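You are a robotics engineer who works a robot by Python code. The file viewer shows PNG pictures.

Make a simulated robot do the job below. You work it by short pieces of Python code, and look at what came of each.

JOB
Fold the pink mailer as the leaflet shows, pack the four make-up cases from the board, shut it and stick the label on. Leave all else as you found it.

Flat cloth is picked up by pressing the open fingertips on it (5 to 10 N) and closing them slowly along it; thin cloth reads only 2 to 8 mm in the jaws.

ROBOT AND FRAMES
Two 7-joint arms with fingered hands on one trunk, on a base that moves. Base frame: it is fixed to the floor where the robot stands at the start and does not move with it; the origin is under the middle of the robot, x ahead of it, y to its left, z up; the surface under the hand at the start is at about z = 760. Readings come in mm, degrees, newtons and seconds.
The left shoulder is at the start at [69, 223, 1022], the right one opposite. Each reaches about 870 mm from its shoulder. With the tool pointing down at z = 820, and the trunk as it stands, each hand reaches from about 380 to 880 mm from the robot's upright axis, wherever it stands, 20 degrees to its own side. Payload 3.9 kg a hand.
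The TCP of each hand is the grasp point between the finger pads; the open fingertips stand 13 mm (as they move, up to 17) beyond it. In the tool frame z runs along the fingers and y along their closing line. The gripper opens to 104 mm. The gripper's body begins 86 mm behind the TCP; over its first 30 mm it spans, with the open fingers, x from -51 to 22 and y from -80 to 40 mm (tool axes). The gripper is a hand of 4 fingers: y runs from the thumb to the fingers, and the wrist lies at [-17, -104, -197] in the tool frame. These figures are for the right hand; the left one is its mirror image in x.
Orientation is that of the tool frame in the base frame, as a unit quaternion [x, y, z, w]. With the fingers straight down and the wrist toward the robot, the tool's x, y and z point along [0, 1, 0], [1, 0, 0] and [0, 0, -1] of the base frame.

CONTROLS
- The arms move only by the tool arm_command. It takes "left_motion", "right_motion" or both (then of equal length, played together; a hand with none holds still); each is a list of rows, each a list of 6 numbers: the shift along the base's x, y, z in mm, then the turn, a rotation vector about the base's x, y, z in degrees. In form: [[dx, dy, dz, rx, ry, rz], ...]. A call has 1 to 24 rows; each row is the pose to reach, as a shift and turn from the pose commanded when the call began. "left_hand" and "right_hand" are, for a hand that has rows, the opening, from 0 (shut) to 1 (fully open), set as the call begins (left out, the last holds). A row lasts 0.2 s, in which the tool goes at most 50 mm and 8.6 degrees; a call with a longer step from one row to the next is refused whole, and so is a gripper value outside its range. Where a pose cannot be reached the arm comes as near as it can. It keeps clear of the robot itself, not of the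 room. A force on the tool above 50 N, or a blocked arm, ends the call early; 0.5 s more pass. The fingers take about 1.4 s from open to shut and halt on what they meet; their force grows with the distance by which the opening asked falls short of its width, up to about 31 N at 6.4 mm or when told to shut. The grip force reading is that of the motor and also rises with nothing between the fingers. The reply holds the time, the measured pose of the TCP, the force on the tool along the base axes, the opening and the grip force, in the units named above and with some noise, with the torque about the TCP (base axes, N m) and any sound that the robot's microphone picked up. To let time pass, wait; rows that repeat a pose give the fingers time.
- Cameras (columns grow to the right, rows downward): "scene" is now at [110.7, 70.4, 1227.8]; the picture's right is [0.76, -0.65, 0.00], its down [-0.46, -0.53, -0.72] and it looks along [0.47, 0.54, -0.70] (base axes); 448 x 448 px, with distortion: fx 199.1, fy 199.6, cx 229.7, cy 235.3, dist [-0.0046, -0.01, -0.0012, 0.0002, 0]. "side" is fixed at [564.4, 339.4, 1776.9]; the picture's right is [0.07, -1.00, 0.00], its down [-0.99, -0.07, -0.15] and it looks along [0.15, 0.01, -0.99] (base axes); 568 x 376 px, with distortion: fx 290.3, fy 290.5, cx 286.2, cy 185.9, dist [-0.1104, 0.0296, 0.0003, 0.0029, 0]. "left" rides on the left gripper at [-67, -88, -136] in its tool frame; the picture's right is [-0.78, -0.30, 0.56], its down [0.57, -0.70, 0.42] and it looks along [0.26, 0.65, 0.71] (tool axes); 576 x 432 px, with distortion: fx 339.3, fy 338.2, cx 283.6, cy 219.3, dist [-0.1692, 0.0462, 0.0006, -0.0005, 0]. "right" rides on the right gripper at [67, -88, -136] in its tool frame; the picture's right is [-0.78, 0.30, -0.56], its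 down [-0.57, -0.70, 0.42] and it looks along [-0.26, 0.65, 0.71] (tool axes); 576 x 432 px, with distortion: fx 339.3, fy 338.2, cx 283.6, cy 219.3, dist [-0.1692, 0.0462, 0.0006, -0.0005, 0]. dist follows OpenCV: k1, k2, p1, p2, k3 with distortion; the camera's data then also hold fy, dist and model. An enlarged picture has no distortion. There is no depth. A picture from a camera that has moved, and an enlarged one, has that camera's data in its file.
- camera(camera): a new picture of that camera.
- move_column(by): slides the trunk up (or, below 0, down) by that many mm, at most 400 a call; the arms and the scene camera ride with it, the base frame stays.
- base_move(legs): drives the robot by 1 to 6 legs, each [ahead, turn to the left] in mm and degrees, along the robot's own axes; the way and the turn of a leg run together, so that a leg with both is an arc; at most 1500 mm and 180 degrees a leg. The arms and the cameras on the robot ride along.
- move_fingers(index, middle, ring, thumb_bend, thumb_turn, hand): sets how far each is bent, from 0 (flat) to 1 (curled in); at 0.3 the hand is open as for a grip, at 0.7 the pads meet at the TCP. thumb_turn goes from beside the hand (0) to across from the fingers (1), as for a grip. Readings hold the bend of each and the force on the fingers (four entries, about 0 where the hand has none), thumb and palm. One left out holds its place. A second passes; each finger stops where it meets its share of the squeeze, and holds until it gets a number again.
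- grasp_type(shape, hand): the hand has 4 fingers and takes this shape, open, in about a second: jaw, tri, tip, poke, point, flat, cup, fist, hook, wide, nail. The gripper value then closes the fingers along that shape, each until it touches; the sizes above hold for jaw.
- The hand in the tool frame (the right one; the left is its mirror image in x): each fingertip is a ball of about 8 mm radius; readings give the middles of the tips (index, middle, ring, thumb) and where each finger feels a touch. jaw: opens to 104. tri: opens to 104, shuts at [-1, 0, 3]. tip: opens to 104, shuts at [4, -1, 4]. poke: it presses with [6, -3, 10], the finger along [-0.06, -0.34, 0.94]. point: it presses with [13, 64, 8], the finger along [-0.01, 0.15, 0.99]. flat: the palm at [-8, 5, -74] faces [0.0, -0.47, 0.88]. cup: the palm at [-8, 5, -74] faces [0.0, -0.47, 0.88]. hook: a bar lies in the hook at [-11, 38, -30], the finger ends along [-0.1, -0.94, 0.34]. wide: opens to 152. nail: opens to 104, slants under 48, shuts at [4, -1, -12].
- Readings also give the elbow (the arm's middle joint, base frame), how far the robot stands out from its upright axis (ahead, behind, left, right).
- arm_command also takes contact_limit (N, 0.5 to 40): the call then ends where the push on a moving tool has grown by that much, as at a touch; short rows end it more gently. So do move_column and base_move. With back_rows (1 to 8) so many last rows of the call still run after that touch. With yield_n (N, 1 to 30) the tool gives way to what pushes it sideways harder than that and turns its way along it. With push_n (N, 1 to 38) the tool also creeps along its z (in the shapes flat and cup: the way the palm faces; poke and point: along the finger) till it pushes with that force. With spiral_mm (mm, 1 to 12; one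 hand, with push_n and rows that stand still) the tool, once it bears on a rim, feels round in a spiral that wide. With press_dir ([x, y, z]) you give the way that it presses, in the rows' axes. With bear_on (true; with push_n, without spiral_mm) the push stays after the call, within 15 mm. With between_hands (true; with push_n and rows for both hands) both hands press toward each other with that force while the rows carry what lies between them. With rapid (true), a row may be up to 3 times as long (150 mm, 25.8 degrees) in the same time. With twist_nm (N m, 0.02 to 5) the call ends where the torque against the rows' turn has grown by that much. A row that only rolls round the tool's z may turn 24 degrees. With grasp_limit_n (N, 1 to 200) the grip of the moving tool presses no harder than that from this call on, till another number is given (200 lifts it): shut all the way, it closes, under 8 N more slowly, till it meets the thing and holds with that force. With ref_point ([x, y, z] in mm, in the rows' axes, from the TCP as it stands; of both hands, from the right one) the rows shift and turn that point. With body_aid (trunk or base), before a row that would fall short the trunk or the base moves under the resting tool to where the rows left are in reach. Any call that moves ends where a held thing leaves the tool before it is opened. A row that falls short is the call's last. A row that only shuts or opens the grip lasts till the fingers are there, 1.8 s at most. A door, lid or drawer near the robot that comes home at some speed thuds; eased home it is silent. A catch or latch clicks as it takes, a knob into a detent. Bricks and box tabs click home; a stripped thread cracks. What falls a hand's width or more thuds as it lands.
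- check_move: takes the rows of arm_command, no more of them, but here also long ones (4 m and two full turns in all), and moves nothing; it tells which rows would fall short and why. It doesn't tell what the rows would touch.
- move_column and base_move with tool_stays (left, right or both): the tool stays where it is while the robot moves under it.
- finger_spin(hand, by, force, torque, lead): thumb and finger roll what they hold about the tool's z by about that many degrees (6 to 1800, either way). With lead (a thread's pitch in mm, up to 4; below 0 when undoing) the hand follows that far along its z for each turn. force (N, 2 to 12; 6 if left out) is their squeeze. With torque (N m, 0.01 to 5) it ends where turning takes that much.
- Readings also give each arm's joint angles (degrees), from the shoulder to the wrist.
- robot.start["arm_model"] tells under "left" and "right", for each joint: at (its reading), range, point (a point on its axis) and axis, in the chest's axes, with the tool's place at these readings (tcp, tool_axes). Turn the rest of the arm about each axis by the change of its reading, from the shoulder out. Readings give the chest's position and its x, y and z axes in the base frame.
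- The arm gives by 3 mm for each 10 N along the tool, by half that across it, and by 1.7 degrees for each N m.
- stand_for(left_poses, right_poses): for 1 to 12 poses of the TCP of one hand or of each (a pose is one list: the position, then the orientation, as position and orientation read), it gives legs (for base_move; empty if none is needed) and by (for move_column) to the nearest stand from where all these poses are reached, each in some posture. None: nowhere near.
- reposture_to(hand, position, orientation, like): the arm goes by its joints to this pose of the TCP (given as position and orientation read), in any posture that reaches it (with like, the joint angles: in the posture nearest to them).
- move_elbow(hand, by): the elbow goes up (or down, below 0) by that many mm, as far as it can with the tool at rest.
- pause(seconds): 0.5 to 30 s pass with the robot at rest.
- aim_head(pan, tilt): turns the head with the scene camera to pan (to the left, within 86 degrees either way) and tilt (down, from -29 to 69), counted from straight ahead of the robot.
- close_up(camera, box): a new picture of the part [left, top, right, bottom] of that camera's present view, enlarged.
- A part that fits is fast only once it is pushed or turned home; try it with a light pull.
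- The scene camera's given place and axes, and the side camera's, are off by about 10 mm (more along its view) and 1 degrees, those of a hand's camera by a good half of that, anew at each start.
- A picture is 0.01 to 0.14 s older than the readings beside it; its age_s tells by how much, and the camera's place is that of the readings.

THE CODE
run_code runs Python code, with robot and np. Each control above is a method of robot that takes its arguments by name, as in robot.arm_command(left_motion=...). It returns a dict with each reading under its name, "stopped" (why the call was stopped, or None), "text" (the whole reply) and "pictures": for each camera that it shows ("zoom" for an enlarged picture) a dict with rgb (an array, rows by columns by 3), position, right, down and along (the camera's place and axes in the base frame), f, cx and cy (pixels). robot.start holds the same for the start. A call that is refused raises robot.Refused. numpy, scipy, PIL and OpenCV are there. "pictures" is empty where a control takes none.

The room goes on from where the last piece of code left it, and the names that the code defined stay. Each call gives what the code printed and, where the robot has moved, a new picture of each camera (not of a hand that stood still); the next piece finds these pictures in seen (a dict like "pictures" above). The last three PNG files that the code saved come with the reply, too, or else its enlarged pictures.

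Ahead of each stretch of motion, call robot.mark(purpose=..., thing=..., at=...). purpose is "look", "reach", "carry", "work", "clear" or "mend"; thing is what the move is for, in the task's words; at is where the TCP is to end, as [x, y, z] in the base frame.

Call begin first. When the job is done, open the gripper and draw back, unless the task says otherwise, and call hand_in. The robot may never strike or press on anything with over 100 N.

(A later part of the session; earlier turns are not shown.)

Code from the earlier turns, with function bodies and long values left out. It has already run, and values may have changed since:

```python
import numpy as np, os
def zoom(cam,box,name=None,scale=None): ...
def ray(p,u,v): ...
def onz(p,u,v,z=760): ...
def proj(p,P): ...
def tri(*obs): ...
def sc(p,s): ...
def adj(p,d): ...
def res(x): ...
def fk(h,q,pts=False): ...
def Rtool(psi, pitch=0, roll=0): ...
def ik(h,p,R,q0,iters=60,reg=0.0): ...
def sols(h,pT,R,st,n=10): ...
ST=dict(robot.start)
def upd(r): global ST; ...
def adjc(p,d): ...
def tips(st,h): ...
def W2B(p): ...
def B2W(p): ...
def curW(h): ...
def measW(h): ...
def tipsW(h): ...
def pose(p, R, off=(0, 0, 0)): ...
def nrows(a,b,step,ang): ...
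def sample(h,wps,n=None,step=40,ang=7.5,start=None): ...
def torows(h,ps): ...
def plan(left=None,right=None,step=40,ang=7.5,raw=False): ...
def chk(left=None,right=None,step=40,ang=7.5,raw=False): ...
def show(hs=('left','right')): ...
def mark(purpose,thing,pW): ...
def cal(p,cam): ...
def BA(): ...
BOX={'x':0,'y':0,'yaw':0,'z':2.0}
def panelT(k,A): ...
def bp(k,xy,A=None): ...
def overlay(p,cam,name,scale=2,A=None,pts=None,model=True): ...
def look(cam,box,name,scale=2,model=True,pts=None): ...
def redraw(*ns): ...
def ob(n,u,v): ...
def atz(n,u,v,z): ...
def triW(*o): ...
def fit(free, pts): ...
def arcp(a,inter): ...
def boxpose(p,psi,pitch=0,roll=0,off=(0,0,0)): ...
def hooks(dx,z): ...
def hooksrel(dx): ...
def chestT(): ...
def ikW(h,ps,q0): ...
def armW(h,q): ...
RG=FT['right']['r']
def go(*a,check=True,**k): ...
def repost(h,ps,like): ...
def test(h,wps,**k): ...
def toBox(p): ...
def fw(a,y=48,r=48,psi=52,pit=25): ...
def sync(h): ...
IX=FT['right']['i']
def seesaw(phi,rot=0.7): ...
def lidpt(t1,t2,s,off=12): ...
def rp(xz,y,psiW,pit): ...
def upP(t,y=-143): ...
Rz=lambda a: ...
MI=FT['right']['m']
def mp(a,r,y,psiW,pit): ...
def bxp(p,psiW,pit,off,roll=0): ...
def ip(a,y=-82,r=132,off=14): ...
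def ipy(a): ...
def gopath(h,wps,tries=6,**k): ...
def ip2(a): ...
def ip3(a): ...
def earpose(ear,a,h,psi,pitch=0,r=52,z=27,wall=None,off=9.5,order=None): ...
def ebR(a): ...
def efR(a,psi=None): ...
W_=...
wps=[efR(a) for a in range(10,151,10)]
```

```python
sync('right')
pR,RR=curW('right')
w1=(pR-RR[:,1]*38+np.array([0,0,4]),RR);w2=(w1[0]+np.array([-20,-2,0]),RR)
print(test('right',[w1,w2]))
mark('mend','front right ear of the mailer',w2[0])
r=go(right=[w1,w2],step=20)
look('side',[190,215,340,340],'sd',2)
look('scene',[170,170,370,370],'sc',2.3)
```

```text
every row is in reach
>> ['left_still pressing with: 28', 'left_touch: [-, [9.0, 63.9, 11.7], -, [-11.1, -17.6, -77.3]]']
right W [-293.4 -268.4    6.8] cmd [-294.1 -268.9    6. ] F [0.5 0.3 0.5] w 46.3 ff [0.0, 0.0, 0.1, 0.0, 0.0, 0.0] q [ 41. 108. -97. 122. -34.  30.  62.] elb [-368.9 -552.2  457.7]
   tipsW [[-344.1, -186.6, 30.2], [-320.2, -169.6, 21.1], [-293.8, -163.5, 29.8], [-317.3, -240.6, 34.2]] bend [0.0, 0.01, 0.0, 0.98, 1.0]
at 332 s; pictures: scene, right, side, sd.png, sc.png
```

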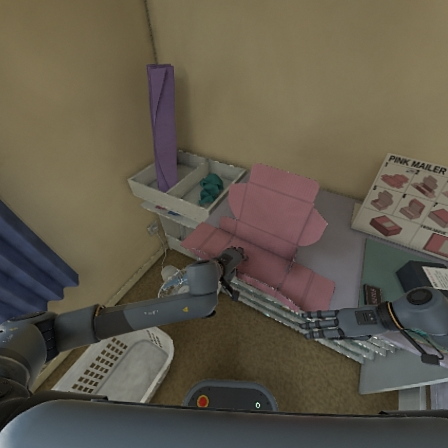

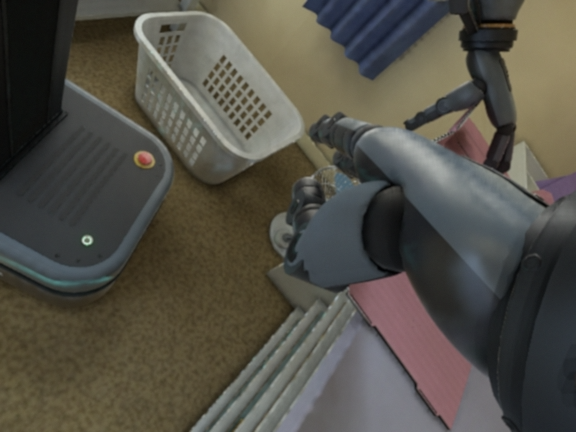

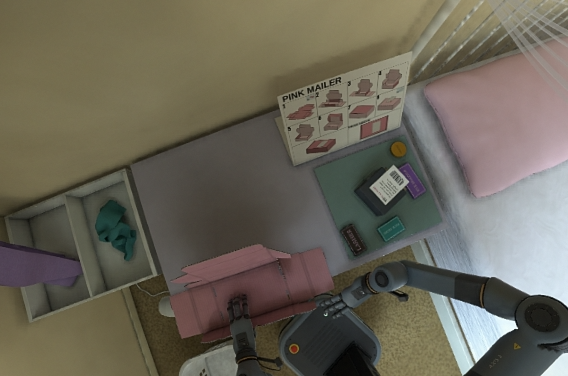

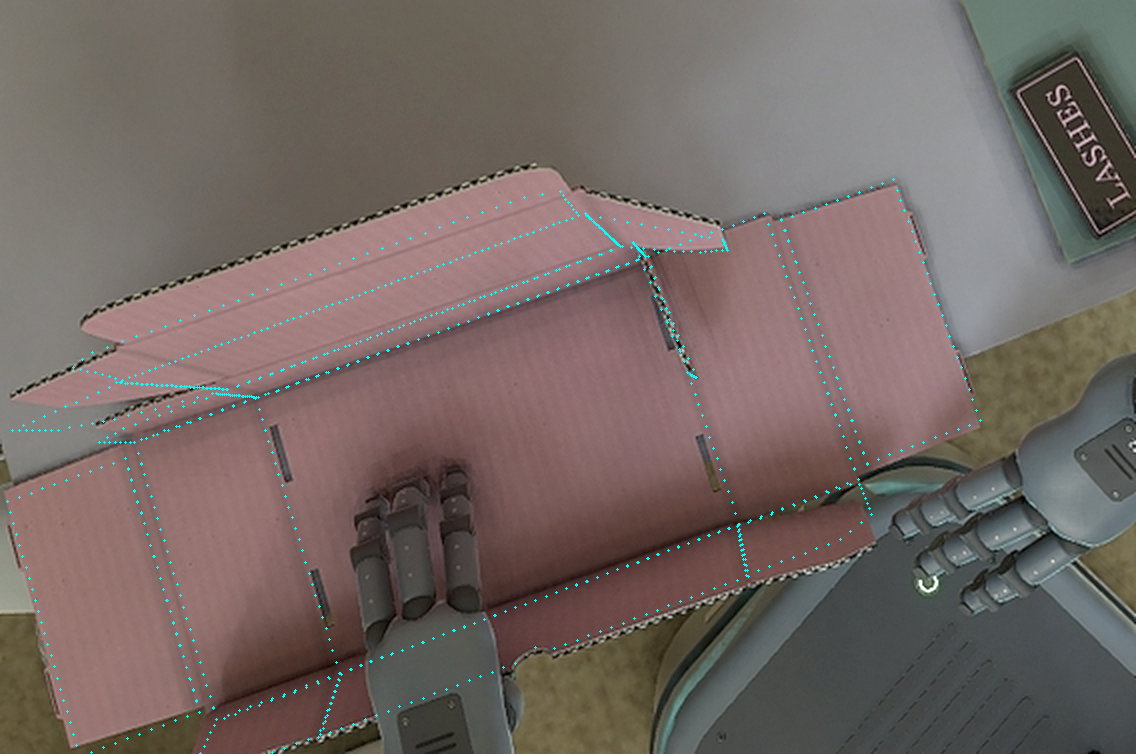

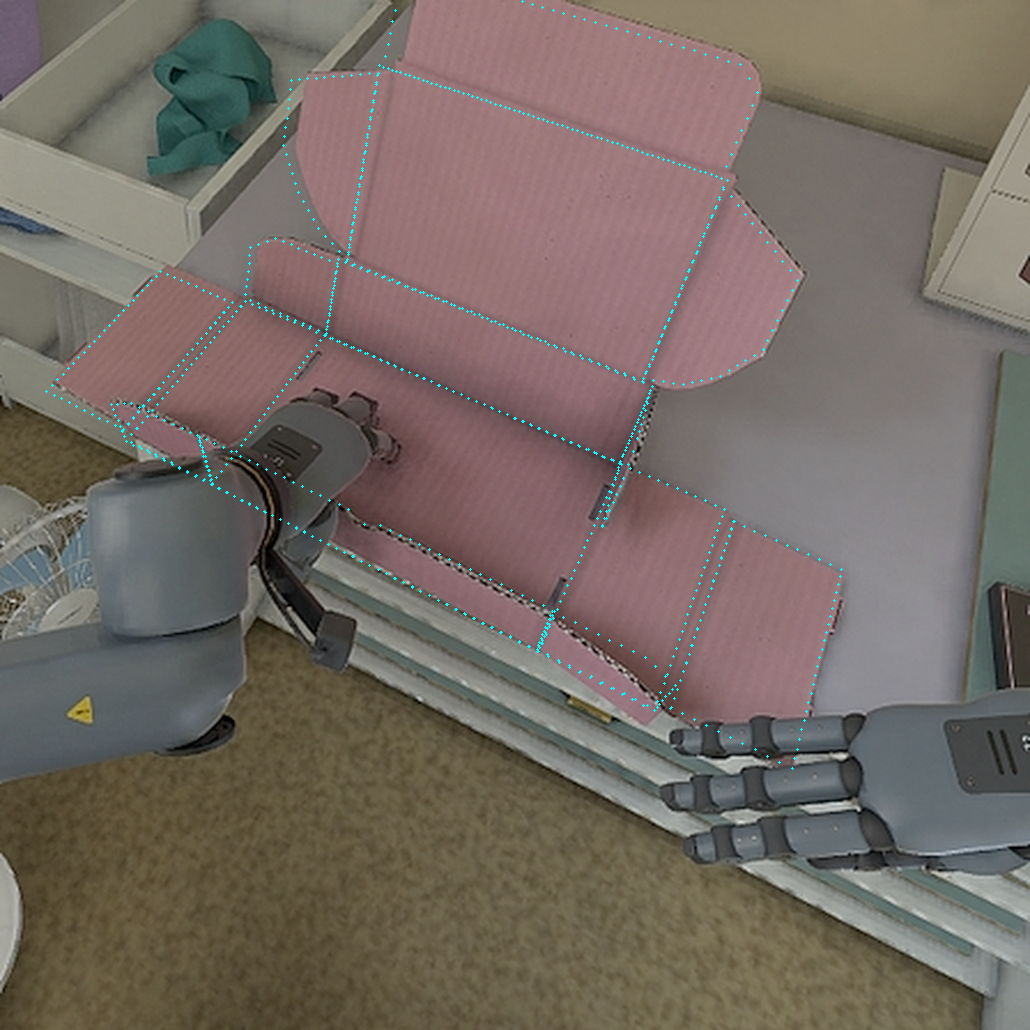

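```python
W_=[bxp((-120,-208,28),112,0,RG),bxp((-118,-186,27),112,0,RG),efR(-12)]
wps=[efR(a) for a in range(0,91,10)]
print(test('right',W_+wps))
mark('work','front right ear of the mailer',efR(143)[0])
r=go(right=W_+wps,step=12)
BOX['efR']=90
look('side',[190,215,340,340],'sd',2)
```

```text
every row is in reach
>> ['left_still pressing with: 28', 'left_touch: [-, [9.1, 62.3, 12.3], -, -]', 'right_touch: [-, [-15.3, 111.0, -14.9], -, -]']
right W [-219.4 -188.2    8.7] cmd [-221.4 -188.1    7.3] F [-0.2 -0.7  0.3] w 46.3 ff [0.0, 0.5, 0.0, 0.0, 0.1, 0.1] q [  54.   96. -100.  115.  -38.   19.   92.] elb [-319.5 -522.8  423.9]
   tipsW [[-239.9, -94.2, 32.6], [-211.8, -86.1, 23.3], [-184.8, -89.1, 31.8], [-232.5, -154.1, 36.4]] bend [0.0, 0.01, 0.0, 0.98, 1.0]
at 335 s; pictures: scene, right, side, sd.png
```

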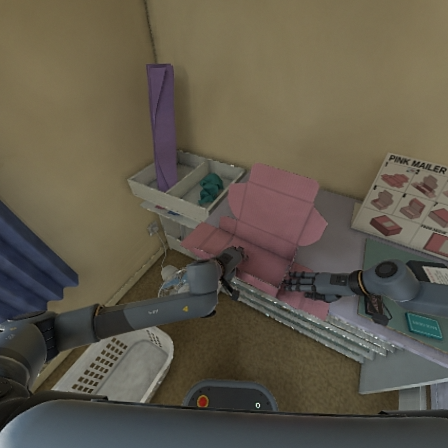

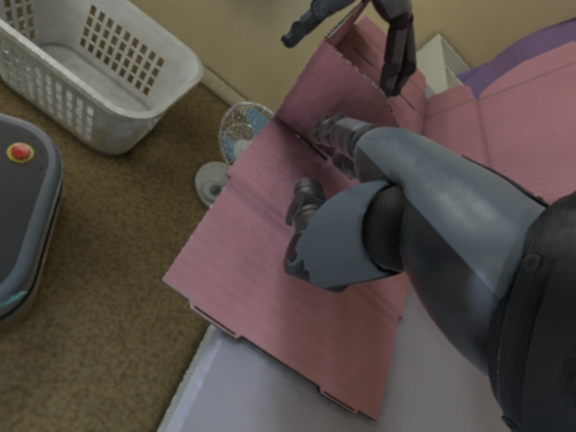

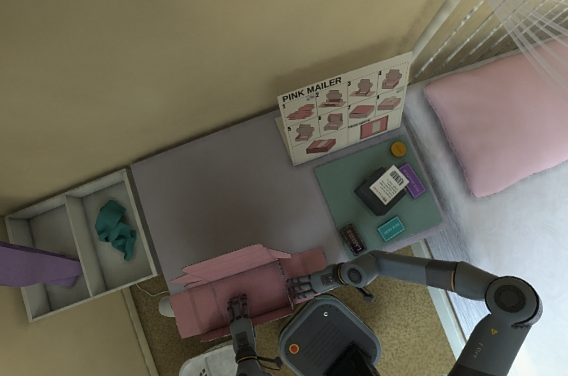

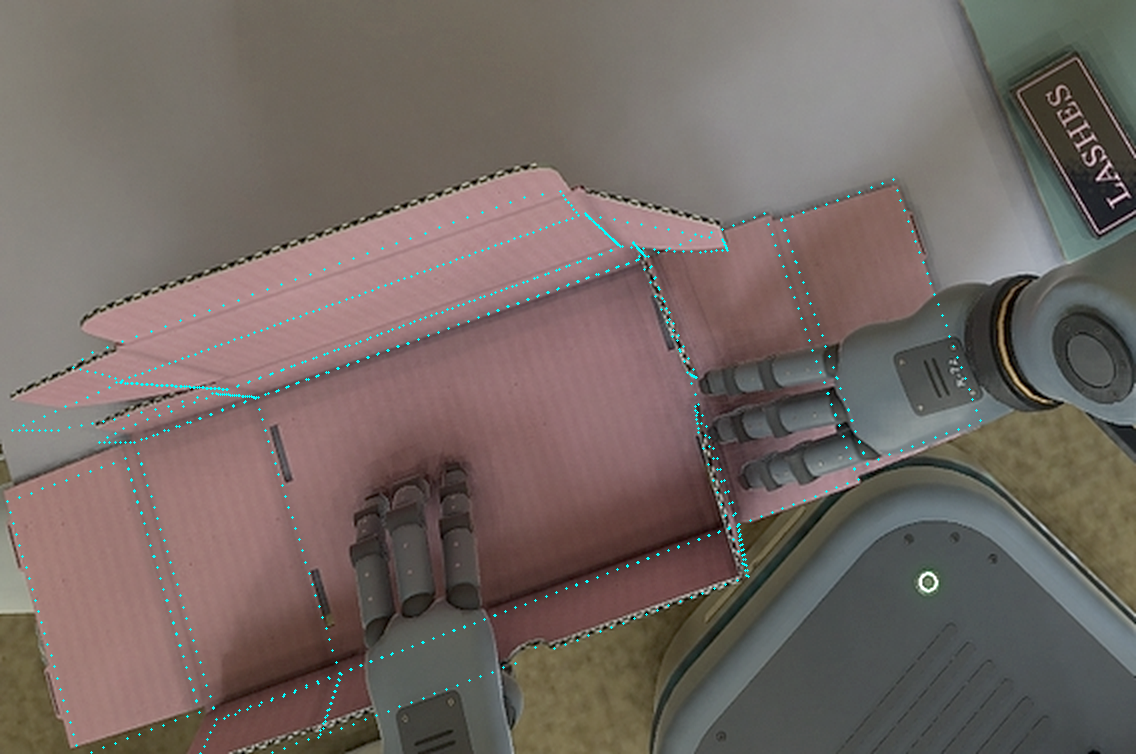

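```python
sync('right')
def efR(a): return earpose('efR',a,'right',np.interp(a,[0,40,100],[112,105,90]),0,z=28,r=54,wall=np.interp(a,[90,140],[86,83]))
wps=[efR(a) for a in (102,112,122,130,136,141)]
r=go(right=wps,step=9)
BOX.update(efR=141)
look('side',[190,215,340,340],'sd',2)
```

```text
>> ['left_still pressing with: 28', 'left_touch: [-, [10.1, 62.8, 12.3], -, -]', 'right_touch: [[22.1, 103.5, -23.8], -, -, -]']
right W [-215.5 -131.4    4.1] cmd [-215.1 -130.7    3.8] F [-0.1 -0.9 -0.3] w 46.4 ff [0.8, 0.0, 0.2, 0.0, 0.0, 0.0] q [  64.   86. -108.  112.  -47.   15.  109.] elb [-280.1 -487.2  415.7]
   tipsW [[-232.5, -36.7, 27.7], [-204.3, -28.3, 19.4], [-177.0, -34.1, 27.7], [-227.4, -96.7, 31.6]] bend [0.0, 0.01, 0.0, 0.98, 1.0]
at 338 s; pictures: scene, right, side, sd.png
```

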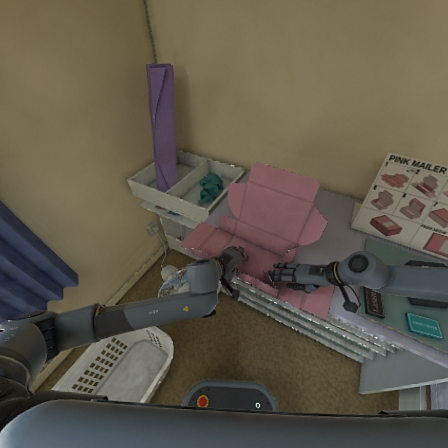

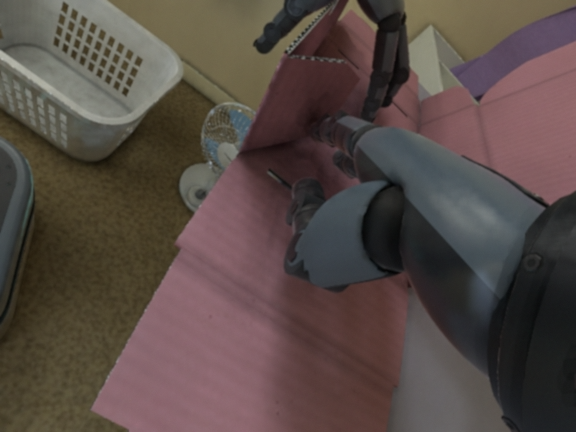

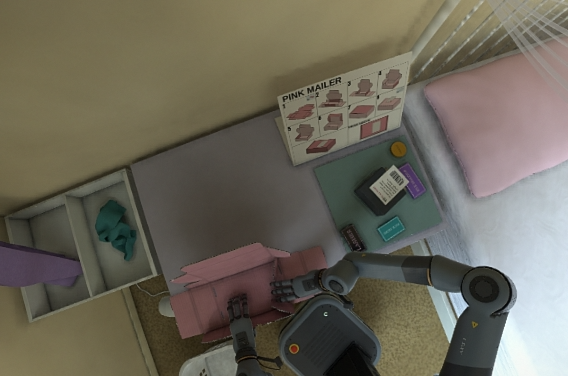

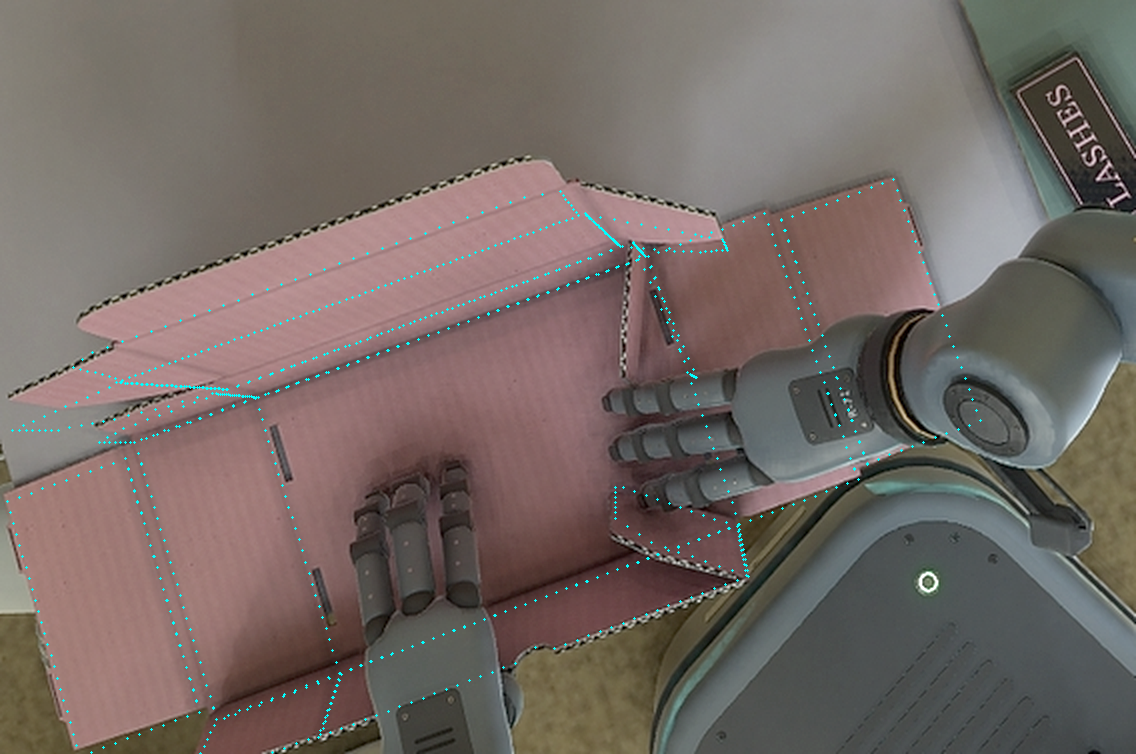

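```python
sync('right')
def wingpose(a,h='right',gap=0,psi0=50,pit0=30):
    sy=-1 if h=='right' else 1
    psi=np.interp(a,[0,15,30,45,60,80],[psi0,psi0+2,psi0+12,74,83,90]);pit=np.interp(a,[0,40,90],[pit0,pit0,26])
    xr=np.interp(a,[0,12,30,45,60,80],[-55,-55,-32,-4,18,30]);r=np.interp(a,[0,45,90],[92,110,128])
    R=Rz(BOX['yaw'])@Rtool(-sy*psi,pit)
    T=np.array([IX,MI,RG],float)*([1,1,1] if h=='right' else [-1,1,1])
    t=np.radians(a);d=np.array([0,sy*np.cos(t),np.sin(t)]);n=np.array([0,sy*np.sin(t),-np.cos(t)])
    Rb=Rz(-BOX['yaw'])@R
    Q=T@Rb.T
    P=np.array([0,sy*121.5,2])+d*r-Q[1];P[0]=xr-Q[2][0]
    ok=[q for q in Q if (P+q)[0]>-80]
    e=min((P+q-np.array([0,sy*121.5,2]))@n for q in ok)
    P=P+n*(10.5+gap-e)
    return np.array([BOX['x'],BOX['y'],0])+Rz(BOX['yaw'])@P,R
print(Rz(10))
for psi0,pit0 in((50,30),(60,28),(40,30)):
    u=wingpose(0,gap=9,psi0=psi0,pit0=pit0);u0=(u[0]+np.array([-38,-8,0]),u[1])
    A_=[bxp((0,-150,34),90,2,RG),bxp((-40,-215,60),78,14,RG),bxp((-98,-238,32),psi0+6,pit0-4,RG),u0,u]
    B_=[wingpose(a,psi0=psi0,pit0=pit0) for a in range(0,91,10)]
    print(psi0,pit0,test('right',A_),'|',test('right',A_+B_))
for a in range(0,91,10):
    w=wingpose(a);print(a,toBox(w[0]+w[1]@IX).round(),toBox(w[0]+w[1]@MI).round(),toBox(w[0]+w[1]@RG).round())
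```

```text
[[ 1.  -0.2  0. ]
 [ 0.2  1.   0. ]
 [ 0.   0.   1. ]]
50 30 every row is in reach | every row is in reach
60 28 every row is in reach | every row is in reach
40 30 every row is in reach | every row is in reach
0 [ -99. -206.  -10.] [ -70. -214.   -8.] [ -55. -241.   -9.]
10 [ -99. -211.    7.] [ -70. -218.    8.] [ -55. -245.    8.]
20 [ -91. -214.   25.] [ -62. -219.   26.] [ -45. -245.   26.]
30 [ -82. -215.   44.] [ -52. -217.   45.] [ -32. -240.   44.]
40 [ -66. -213.   62.] [ -36. -211.   63.] [ -13. -231.   63.]
50 [ -51. -208.   80.] [ -22. -202.   81.] [   3. -219.   80.]
60 [ -38. -198.   96.] [  -9. -189.   97.] [  18. -203.   97.]
70 [ -32. -183.  110.] [  -4. -172.  111.] [  24. -185.  111.]
80 [ -26. -166.  122.] [   1. -153.  122.] [  30. -165.  122.]
90 [ -26. -145.  130.] [   1. -132.  130.] [  30. -143.  130.]
at 338 s; pictures: scene, side
```

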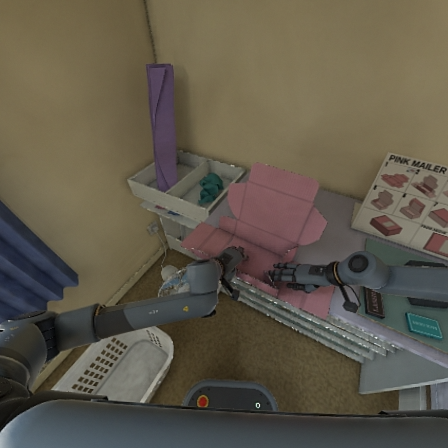

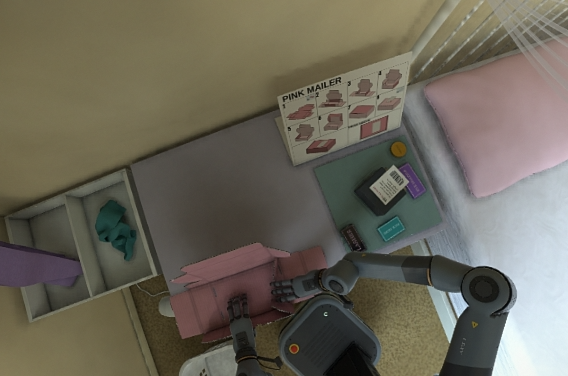

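```python
psi0,pit0=50,30
u=wingpose(0,gap=9);u0=(u[0]+np.array([-43,-8,0]),u[1]);u1=(u[0]+np.array([-30,-6,-1]),u[1])
A_=[bxp((0,-150,34),90,2,RG),bxp((-40,-215,60),78,14,RG),bxp((-102,-238,32),psi0+6,pit0-4,RG),u0]
mark('reach','right side wall of the mailer',u[0])
r=go(right=A_,step=32)
r=go(right=[u],step=14)
BOX.update(efR=85,back=73)
look('side',[190,215,340,340],'sd',2)
look('scene',[200,200,370,370],'sc',2.3)
```

```text
>> ['left_still pressing with: 28', 'left_touch: [-, [10.7, 62.6, 11.3], -, [-11.1, -17.5, -77.6]]']
right W [-364.7 -227.5  -86.3] cmd [-364.3 -229.2  -87.2] F [-0.7  0.1  0.5] w 46.4 ff [0.0, 0.0, 0.1, 0.0, 0.0, 0.0] q [-43.  69. -40. 130.  83.  32. -55.] elb [-525.7 -592.1  307.9]
   tipsW [[-332.6, -163.3, -16.1], [-303.5, -172.8, -21.0], [-288.7, -197.6, -16.7], [-363.4, -207.5, -45.1]] bend [0.0, 0.01, 0.0, 0.98, 1.0]
>> ['left_still pressing with: 28', 'left_touch: [-, [10.1, 63.1, 12.5], -, -]']
right W [-321.7 -221.1  -88.7] cmd [-321.3 -221.2  -87.2] F [-0.8 -0.3 -0.5] w 46.4 ff [0.0, 0.1, 0.1, 0.0, 0.0, 0.1] q [-39.  68. -36. 128.  89.  27. -55.] elb [-507.9 -591.1  298.2]
   tipsW [[-289.0, -157.0, -18.8], [-259.9, -166.4, -24.1], [-245.0, -191.1, -20.0], [-320.0, -201.2, -47.4]] bend [0.0, 0.01, 0.0, 0.98, 1.0]
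at 342 s; pictures: scene, right, side, sd.png, sc.png
```

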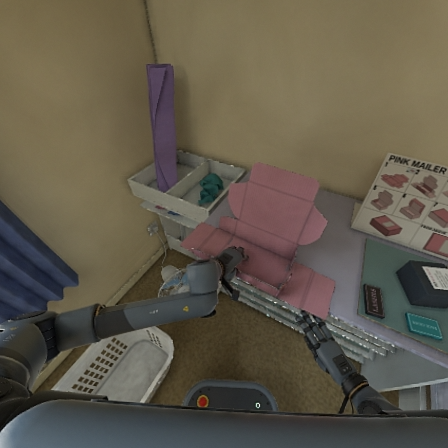

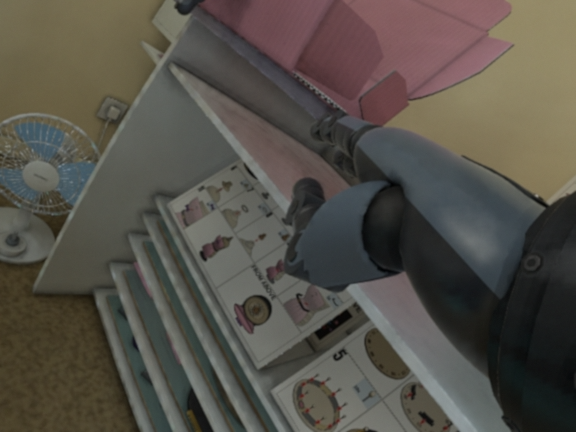

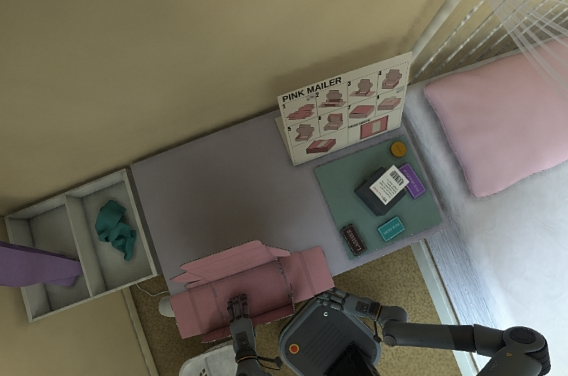

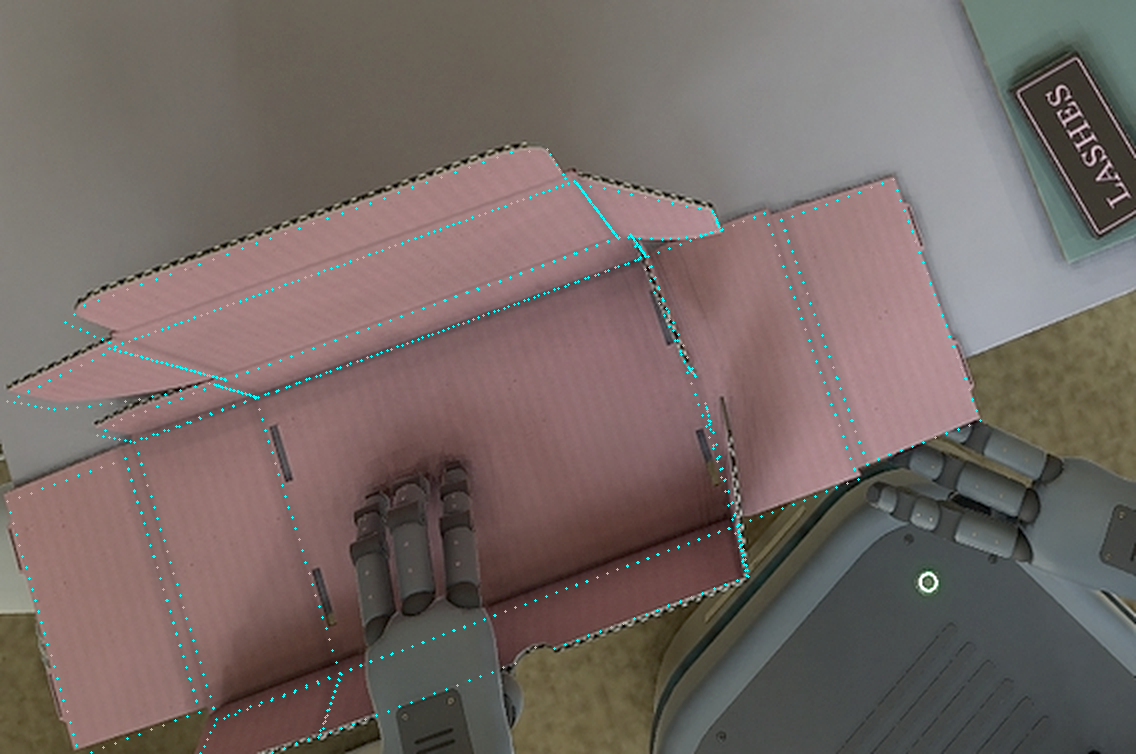

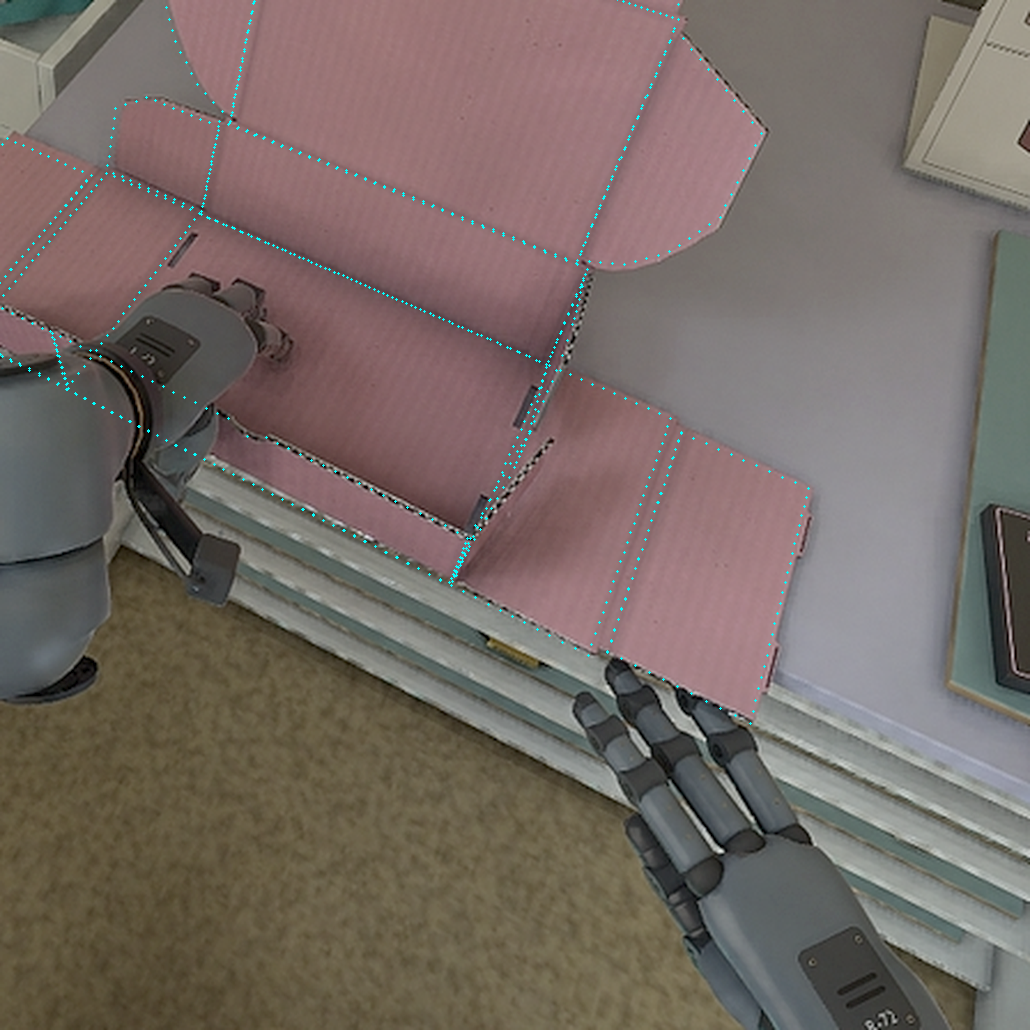

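```python
B_=[wingpose(a) for a in (0,6,12,20,28,36,44,52)]
mark('work','right side wall of the mailer',wingpose(90)[0])
r=go(right=B_,step=12)
BOX.update(efR=80,sideR=52)
look('side',[190,215,340,340],'sd',2)
look('scene',[200,200,370,370],'sc',2.3)
```

```text
>> ['left_still pressing with: 28', 'left_touch: [-, [10.5, 66.6, 11.2], -, -]', 'right_touch: [-, [-7.0, 110.5, -14.4], -, -]']
right W [-237.9 -233.1   14.7] cmd [-237.4 -230.7   16.1] F [-1.5 -1.  -0.4] w 46.0 ff [0.0, 1.3, 0.0, 0.0, 0.1, 0.0] q [-22. 100. -41. 125.  43.  31.   6.] elb [-394.4 -571.6  420.3]
   tipsW [[-240.3, -159.7, 81.5], [-211.3, -153.9, 75.6], [-185.4, -168.0, 81.9], [-245.5, -214.5, 56.9]] bend [0.0, 0.02, 0.0, 0.97, 1.0]
at 345 s; pictures: scene, right, side, sd.png, sc.png
```

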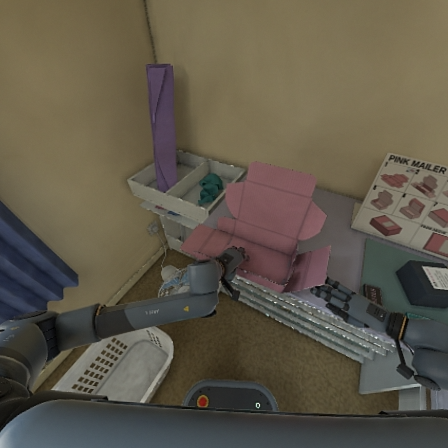

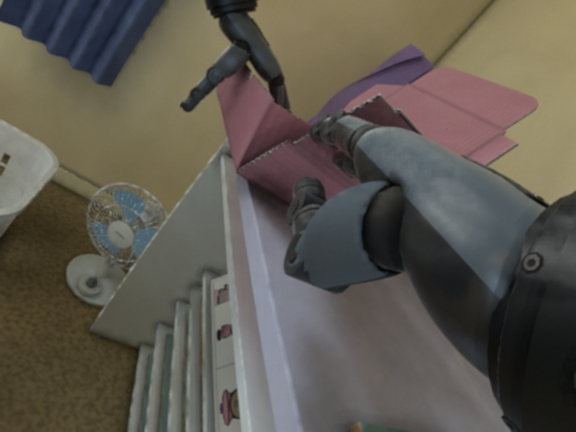

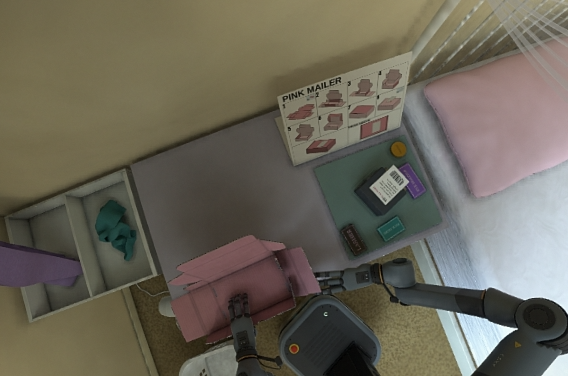

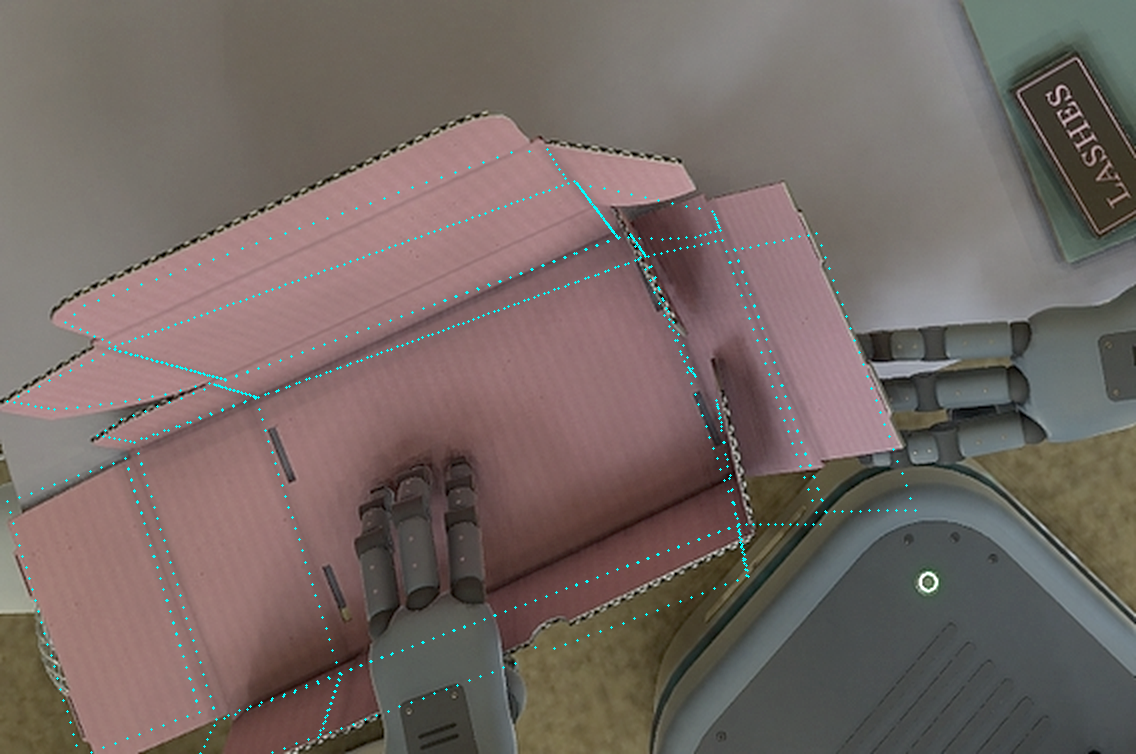

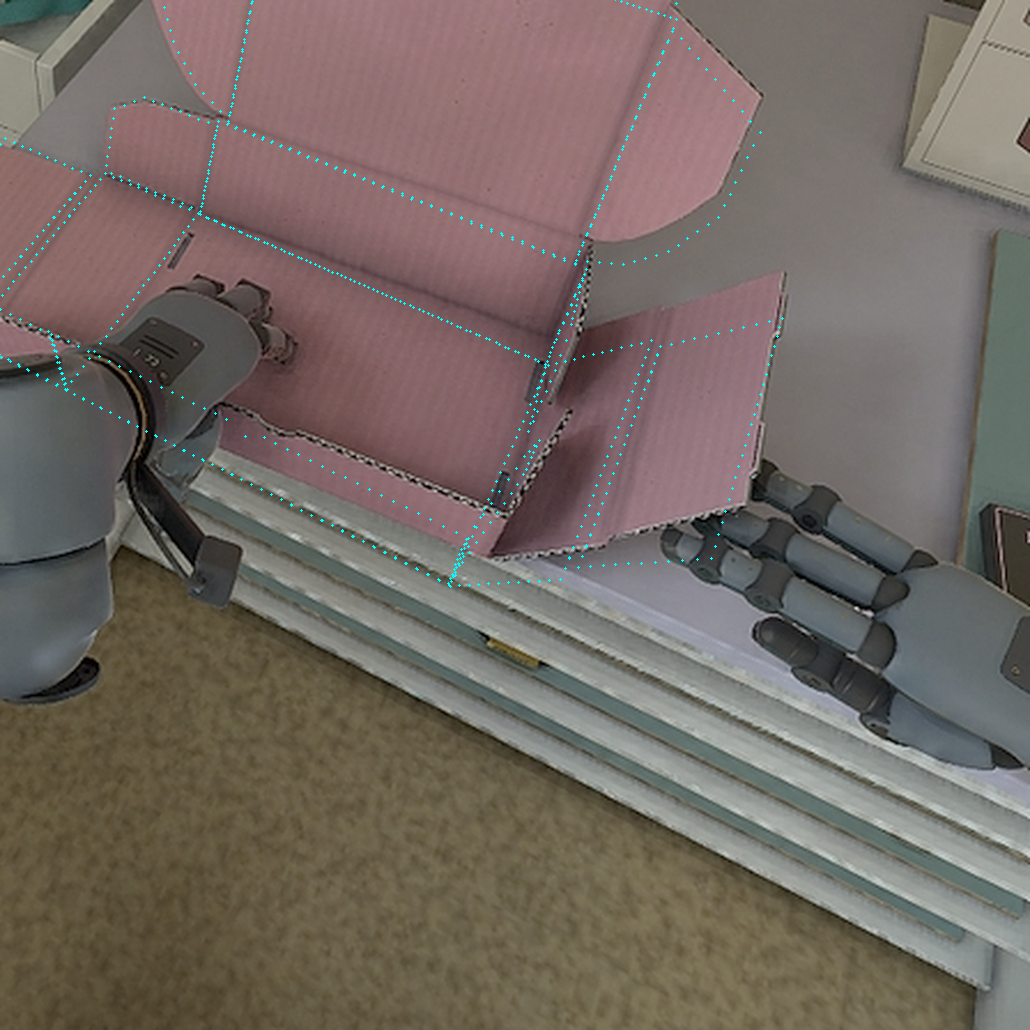

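```python
fit(['x','y','yaw','sideR','inR'],[('sd',10,520,'inL',(73.5,274)),('sd',785,181,'inR',(73.5,-274)),('sd',903,447,'inR',(-73.5,-274)),('sc',783,271,'inR',(73.5,-274)),('sc',746,503,'inR',(-73.5,-274)),('sc',490,557,'base',(-80.5,-121.5)),('sd',284,454,'base',(42.5,113)),('sd',336,594,'base',(-42.5,113)),('sc',181,250,'base',(42.5,113))])
fit(['back'],[('sd',92,439,'ebL',(132,195)),('sc',586,239,'back',(153,-120)),('sd',616,207,'back',(153,-120))])
fit(['front','efR'],[('sd',752,540,'front',(-151,-121)),('sc',509,513,'front',(-151,-121)),('sc',571,409,'efR',(-132,-195))])
look('side',[190,215,340,340],'sd',2)
print([toBox(t) for t in tipsW('right')],toBox(tipsW('left')[1]))
```

```text
{'x': -176.0, 'y': 45.8, 'yaw': 4.7, 'sideR': 52.8, 'inR': 0.0} res mm [1.5 0.7 1.2 1.  1.2 4.2 1.6 3.6 1.5]
{'back': 75.7} res mm [5.2 0.8 5.5]
{'front': 79.4, 'efR': 76.3} res mm [3.7 3.7 2.8]
[array([ -80.9, -199.5,   81.5]), array([ -51.6, -196.1,   75.6]), array([ -26.9, -212.3,   81.9]), array([ -90.6, -253.7,   56.9])] [-3.9 45.4 10.5]
at 345 s; pictures: sd.png
```

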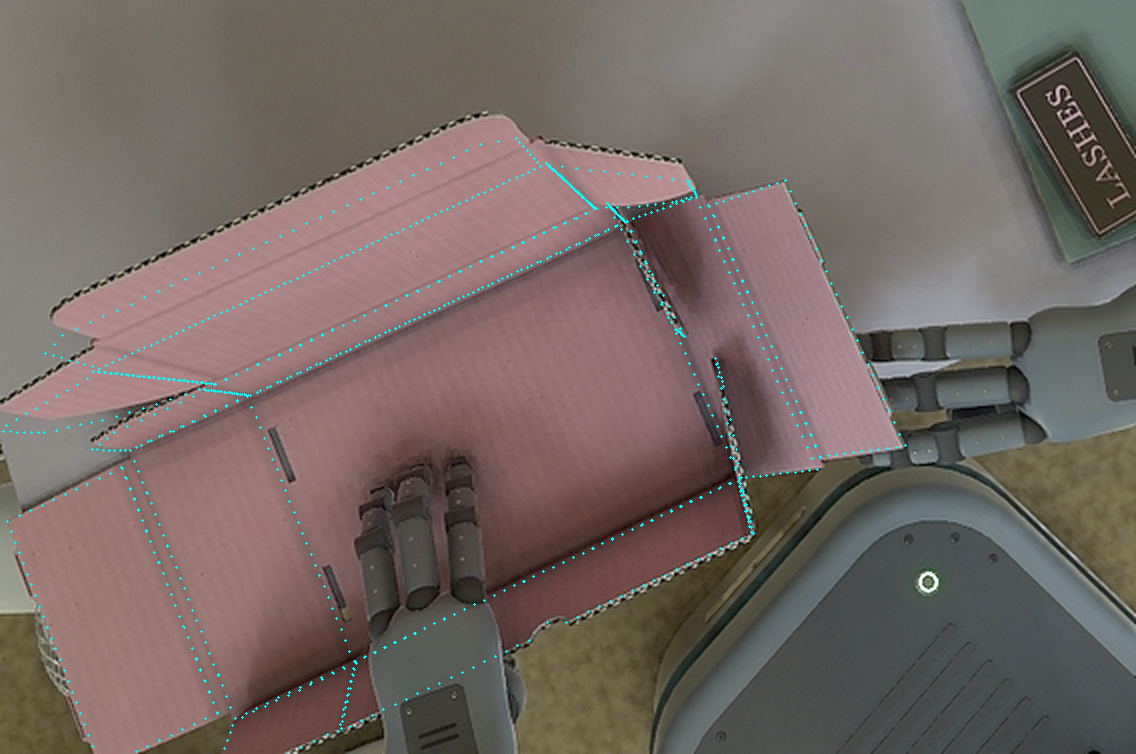

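```python
print(ST['text'])
print({k:v for k,v in ST.items() if k!='text' and k.startswith('right')})
```

```text
time_s: 345.4
left_position: [268.6, 443.5, 759.3]
left_orientation: [0.56, 0.821, 0.091, 0.059]
left_contact_force: [5.0, 2.3, 26.4]
left_still pressing with: 28
left_ft_torque: [0.89, -1.55, -0.05]
left_gripper_width: 101.0
left_finger_force: 0.0
left_shape: jaw
left_bend: [0.31, 0.28, 0.3, 0.29, 0.98]
left_finger forces: [0.2, 26.1, 0.0, 0.0, 0.1, 0.1]
left_fingertips: [[-12.2, 58.6, 2.0], [10.9, 62.6, 2.4], [35.2, 60.0, -0.4], [-0.1, -59.5, 0.9]]
left_touch: [-, [10.5, 66.6, 11.2], -, -]
left_joint angles: [25.8, 42.5, -67.2, 114.2, -2.3, -51.0, 60.1]
left_elbow: [-212.6, 470.1, 951.1]
right_position: [399.7, 157.0, 774.7]
right_orientation: [-0.101, 0.964, 0.244, -0.024]
right_contact_force: [-1.0, -1.5, -0.4]
right_ft_torque: [-0.09, -0.05, -0.06]
right_gripper_width: 46.0
right_finger_force: 0.5
right_shape: fingers
right_bend: [0.0, 0.02, 0.0, 0.97, 1.0]
right_finger forces: [0.0, 1.3, 0.0, 0.0, 0.1, 0.0]
right_fingertips: [[16.5, 94.8, -24.8], [-10.7, 101.9, -14.1], [-38.9, 97.1, -23.8], [11.0, 34.9, -29.2]]
right_touch: [-, [-7.0, 110.5, -14.4], -, -]
right_joint angles: [-21.7, 100.3, -41.1, 124.9, 42.6, 30.7, 6.5]
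right_elbow: [389.2, -215.7, 1180.3]
right joints allow a turn about the tool's z of: [70.0, -250.0]
trunk travel left (down, up): [-604.0, 336.0]
robot x, y, heading: [-41.3, 62.3, 50.4]
stands out: [573.0, 235.0, 456.0, 577.0]
chest position: [-46.0, 60.0, 1150.7]
chest axes: [[0.6388, 0.7694, 0.0028], [-0.7694, 0.6388, 0.0002], [-0.0016, -0.0023, 1.0]]
head pan, tilt: [3.0, 48.1]
{'right_position': [399.7, 157.0, 774.7], 'right_orientation': [-0.101, 0.964, 0.244, -0.024], 'right_contact_force': [-1.0, -1.5, -0.4], 'right_ft_torque': [-0.09, -0.05, -0.06], 'right_gripper_width': 46.0, 'right_finger_force': 0.5, 'right_shape': 'fingers', 'right_bend': [0.0, 0.02, 0.0, 0.97, 1.0], 'right_finger forces': [0.0, 1.3, 0.0, 0.0, 0.1, 0.0], 'right_fingertips': [[16.5, 94.8, -24.8], [-10.7, 101.9, -14.1], [-38.9, 97.1, -23.8], [11.0, 34.9, -29.2]], 'right_joint angles': [-21.7, 100.3, -41.1, 124.9, 42.6, 30.7, 6.5], 'right_elbow': [389.2, -215.7, 1180.3], "right joints allow a turn about the tool's z of": [70.0, -250.0], 'right_mean force': [0.68, 0.3, -0.37], 'right_touch': [None, [-7.0, 110.5, -14.4], None, None], 'right hand out of reach, approached as far as the arm can': "row 6 (row 6: the arm would meet the robot's body; short by 9.0 mm and 2.0 degrees)"}
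at 345 s; pictures: none, as the robot has not moved
```

```python
sync('right')
def jawpose(s,z,pit,o,h='right',x=4,ref='f',psi=90):
    sy=-1 if h=='right' else 1
    off=(11*sy,8+52*o,4) if ref=='f' else (11*sy,-9-51*o,2)
    return boxpose((x,sy*(121.5+s),z),-sy*psi,pit,0,off)
B_=[wingpose(a,gap=g) for a,g in ((56,3),(62,2),(68,1),(75,0),(82,0))]
C_=[jawpose(16,112,34,.45),jawpose(9,124,36,.45)]
print(test('right',B_+C_))
r=go(right=B_,step=14)
r=upd(robot.grasp_type(shape='jaw',hand='right'))
show(['right'])
look('side',[190,215,340,340],'sd',2)
```

```text
every row is in reach
>> ['left_still pressing with: 28', 'left_touch: [-, [10.3, 64.4, 10.7], -, -]', 'right_touch: [-, [-7.5, 110.9, -14.8], -, -]']
right W [-164.2 -187.9   60.3] cmd [-166.1 -190.1   59.4] F [-0.4 -0.4 -0.8] w 45.8 ff [0.0, 0.9, 0.1, 0.0, 0.0, 0.0] q [ 12.  93. -57. 105.   1.  41.  52.] elb [-353.6 -550.5  384.9]
   tipsW [[-184.1, -115.2, 125.2], [-158.7, -103.2, 120.3], [-129.9, -110.0, 125.6], [-176.0, -171.0, 102.3]] bend [0.01, 0.01, 0.0, 0.97, 1.0]
right W [-164.4 -187.8   60.3] cmd [-166.1 -190.1   59.4] F [ 0.5 -0.4  1. ] w 97.7 ff [0.1, 0.5, 0.0, 0.1, 0.1, 0.0] q [ 12.  93. -57. 105.   1.  41.  52.] elb [-353.6 -550.5  384.9]
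   tipsW [[-179.5, -134.9, 86.5], [-157.9, -130.4, 85.7], [-133.1, -129.4, 90.4], [-161.5, -235.8, 31.9]] bend [0.3, 0.29, 0.28, 0.32, 0.98]
at 350 s; pictures: scene, right, side, sd.png
```

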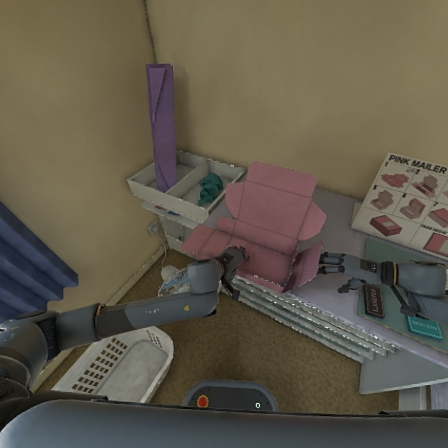

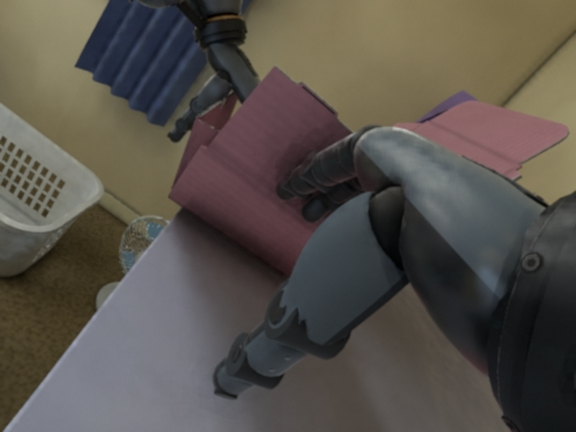

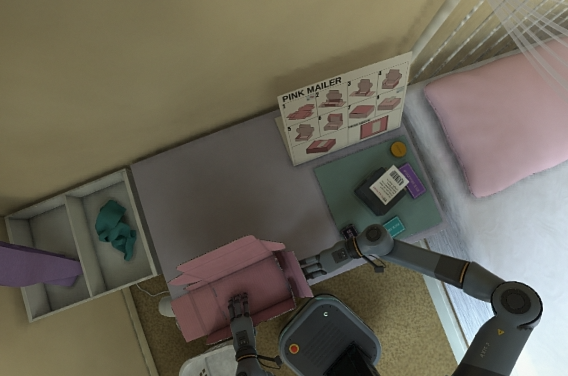

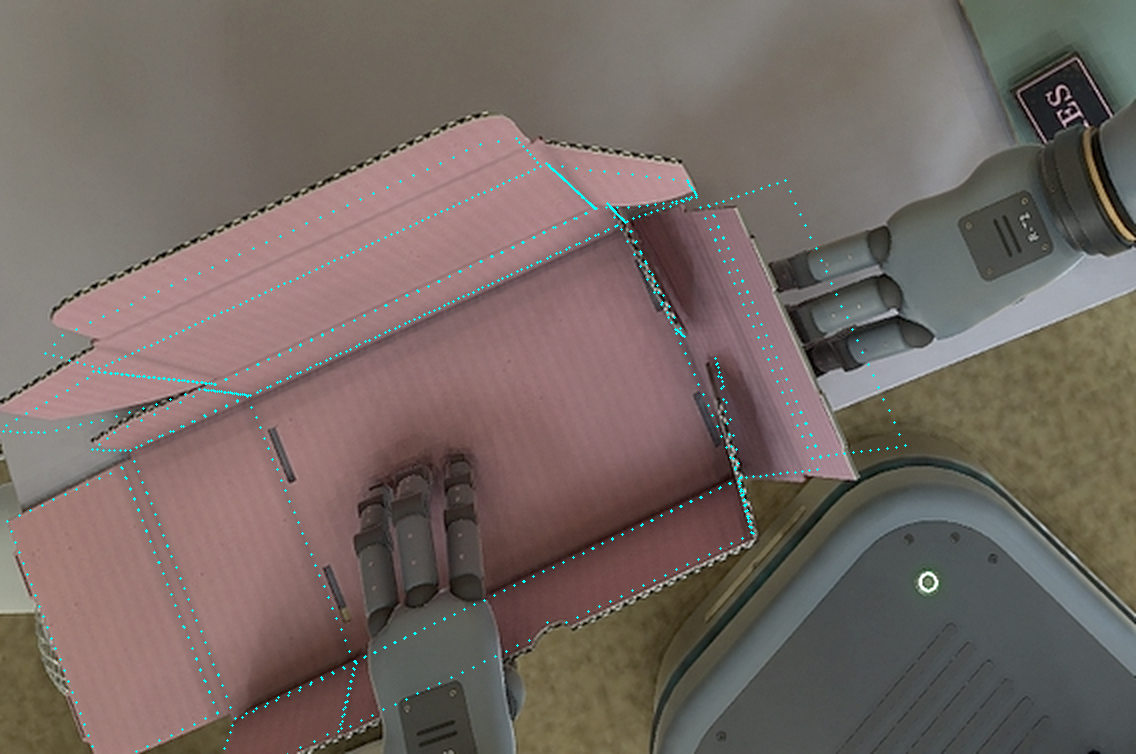

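```python
sync('right')
C_=[jawpose(45,100,30,.45),jawpose(28,114,34,.45),jawpose(9,124,36,.45),jawpose(-5,127,35,.45),jawpose(-18,126,33,.45)]
mark('work','right inner wall of the mailer',jawpose(-19,28,10,.2)[0])
r=go(right=C_,step=14,right_hand=.45)
BOX.update(sideR=91,spR=15,inR=15)
look('side',[190,215,340,340],'sd',2)
look('scene',[200,200,370,370],'sc',2.3)
```

```text
>> ['left_still pressing with: 28', 'left_touch: [-, [10.1, 65.2, 10.9], -, -]', 'right_touch: [[5.0, 33.5, 12.3], [-10.7, 35.1, 11.0], -, -]']
right W [-174.7  -88.2  112.2] cmd [-172.2  -86.3  112.3] F [ 0.3 -2.2  0.5] w 46.7 ff [0.7, 1.1, 0.0, 0.0, 0.0, 0.0] q [ 22.  86. -57. 110.  -2.  33.  60.] elb [-328.9 -532.5  364.4]
   tipsW [[-187.6, -61.5, 125.0], [-166.2, -57.9, 125.9], [-145.8, -59.4, 129.5], [-172.7, -113.0, 91.9]] bend [0.53, 0.52, 0.52, 0.51, 1.0]
at 354 s; pictures: scene, right, side, sd.png, sc.png
```

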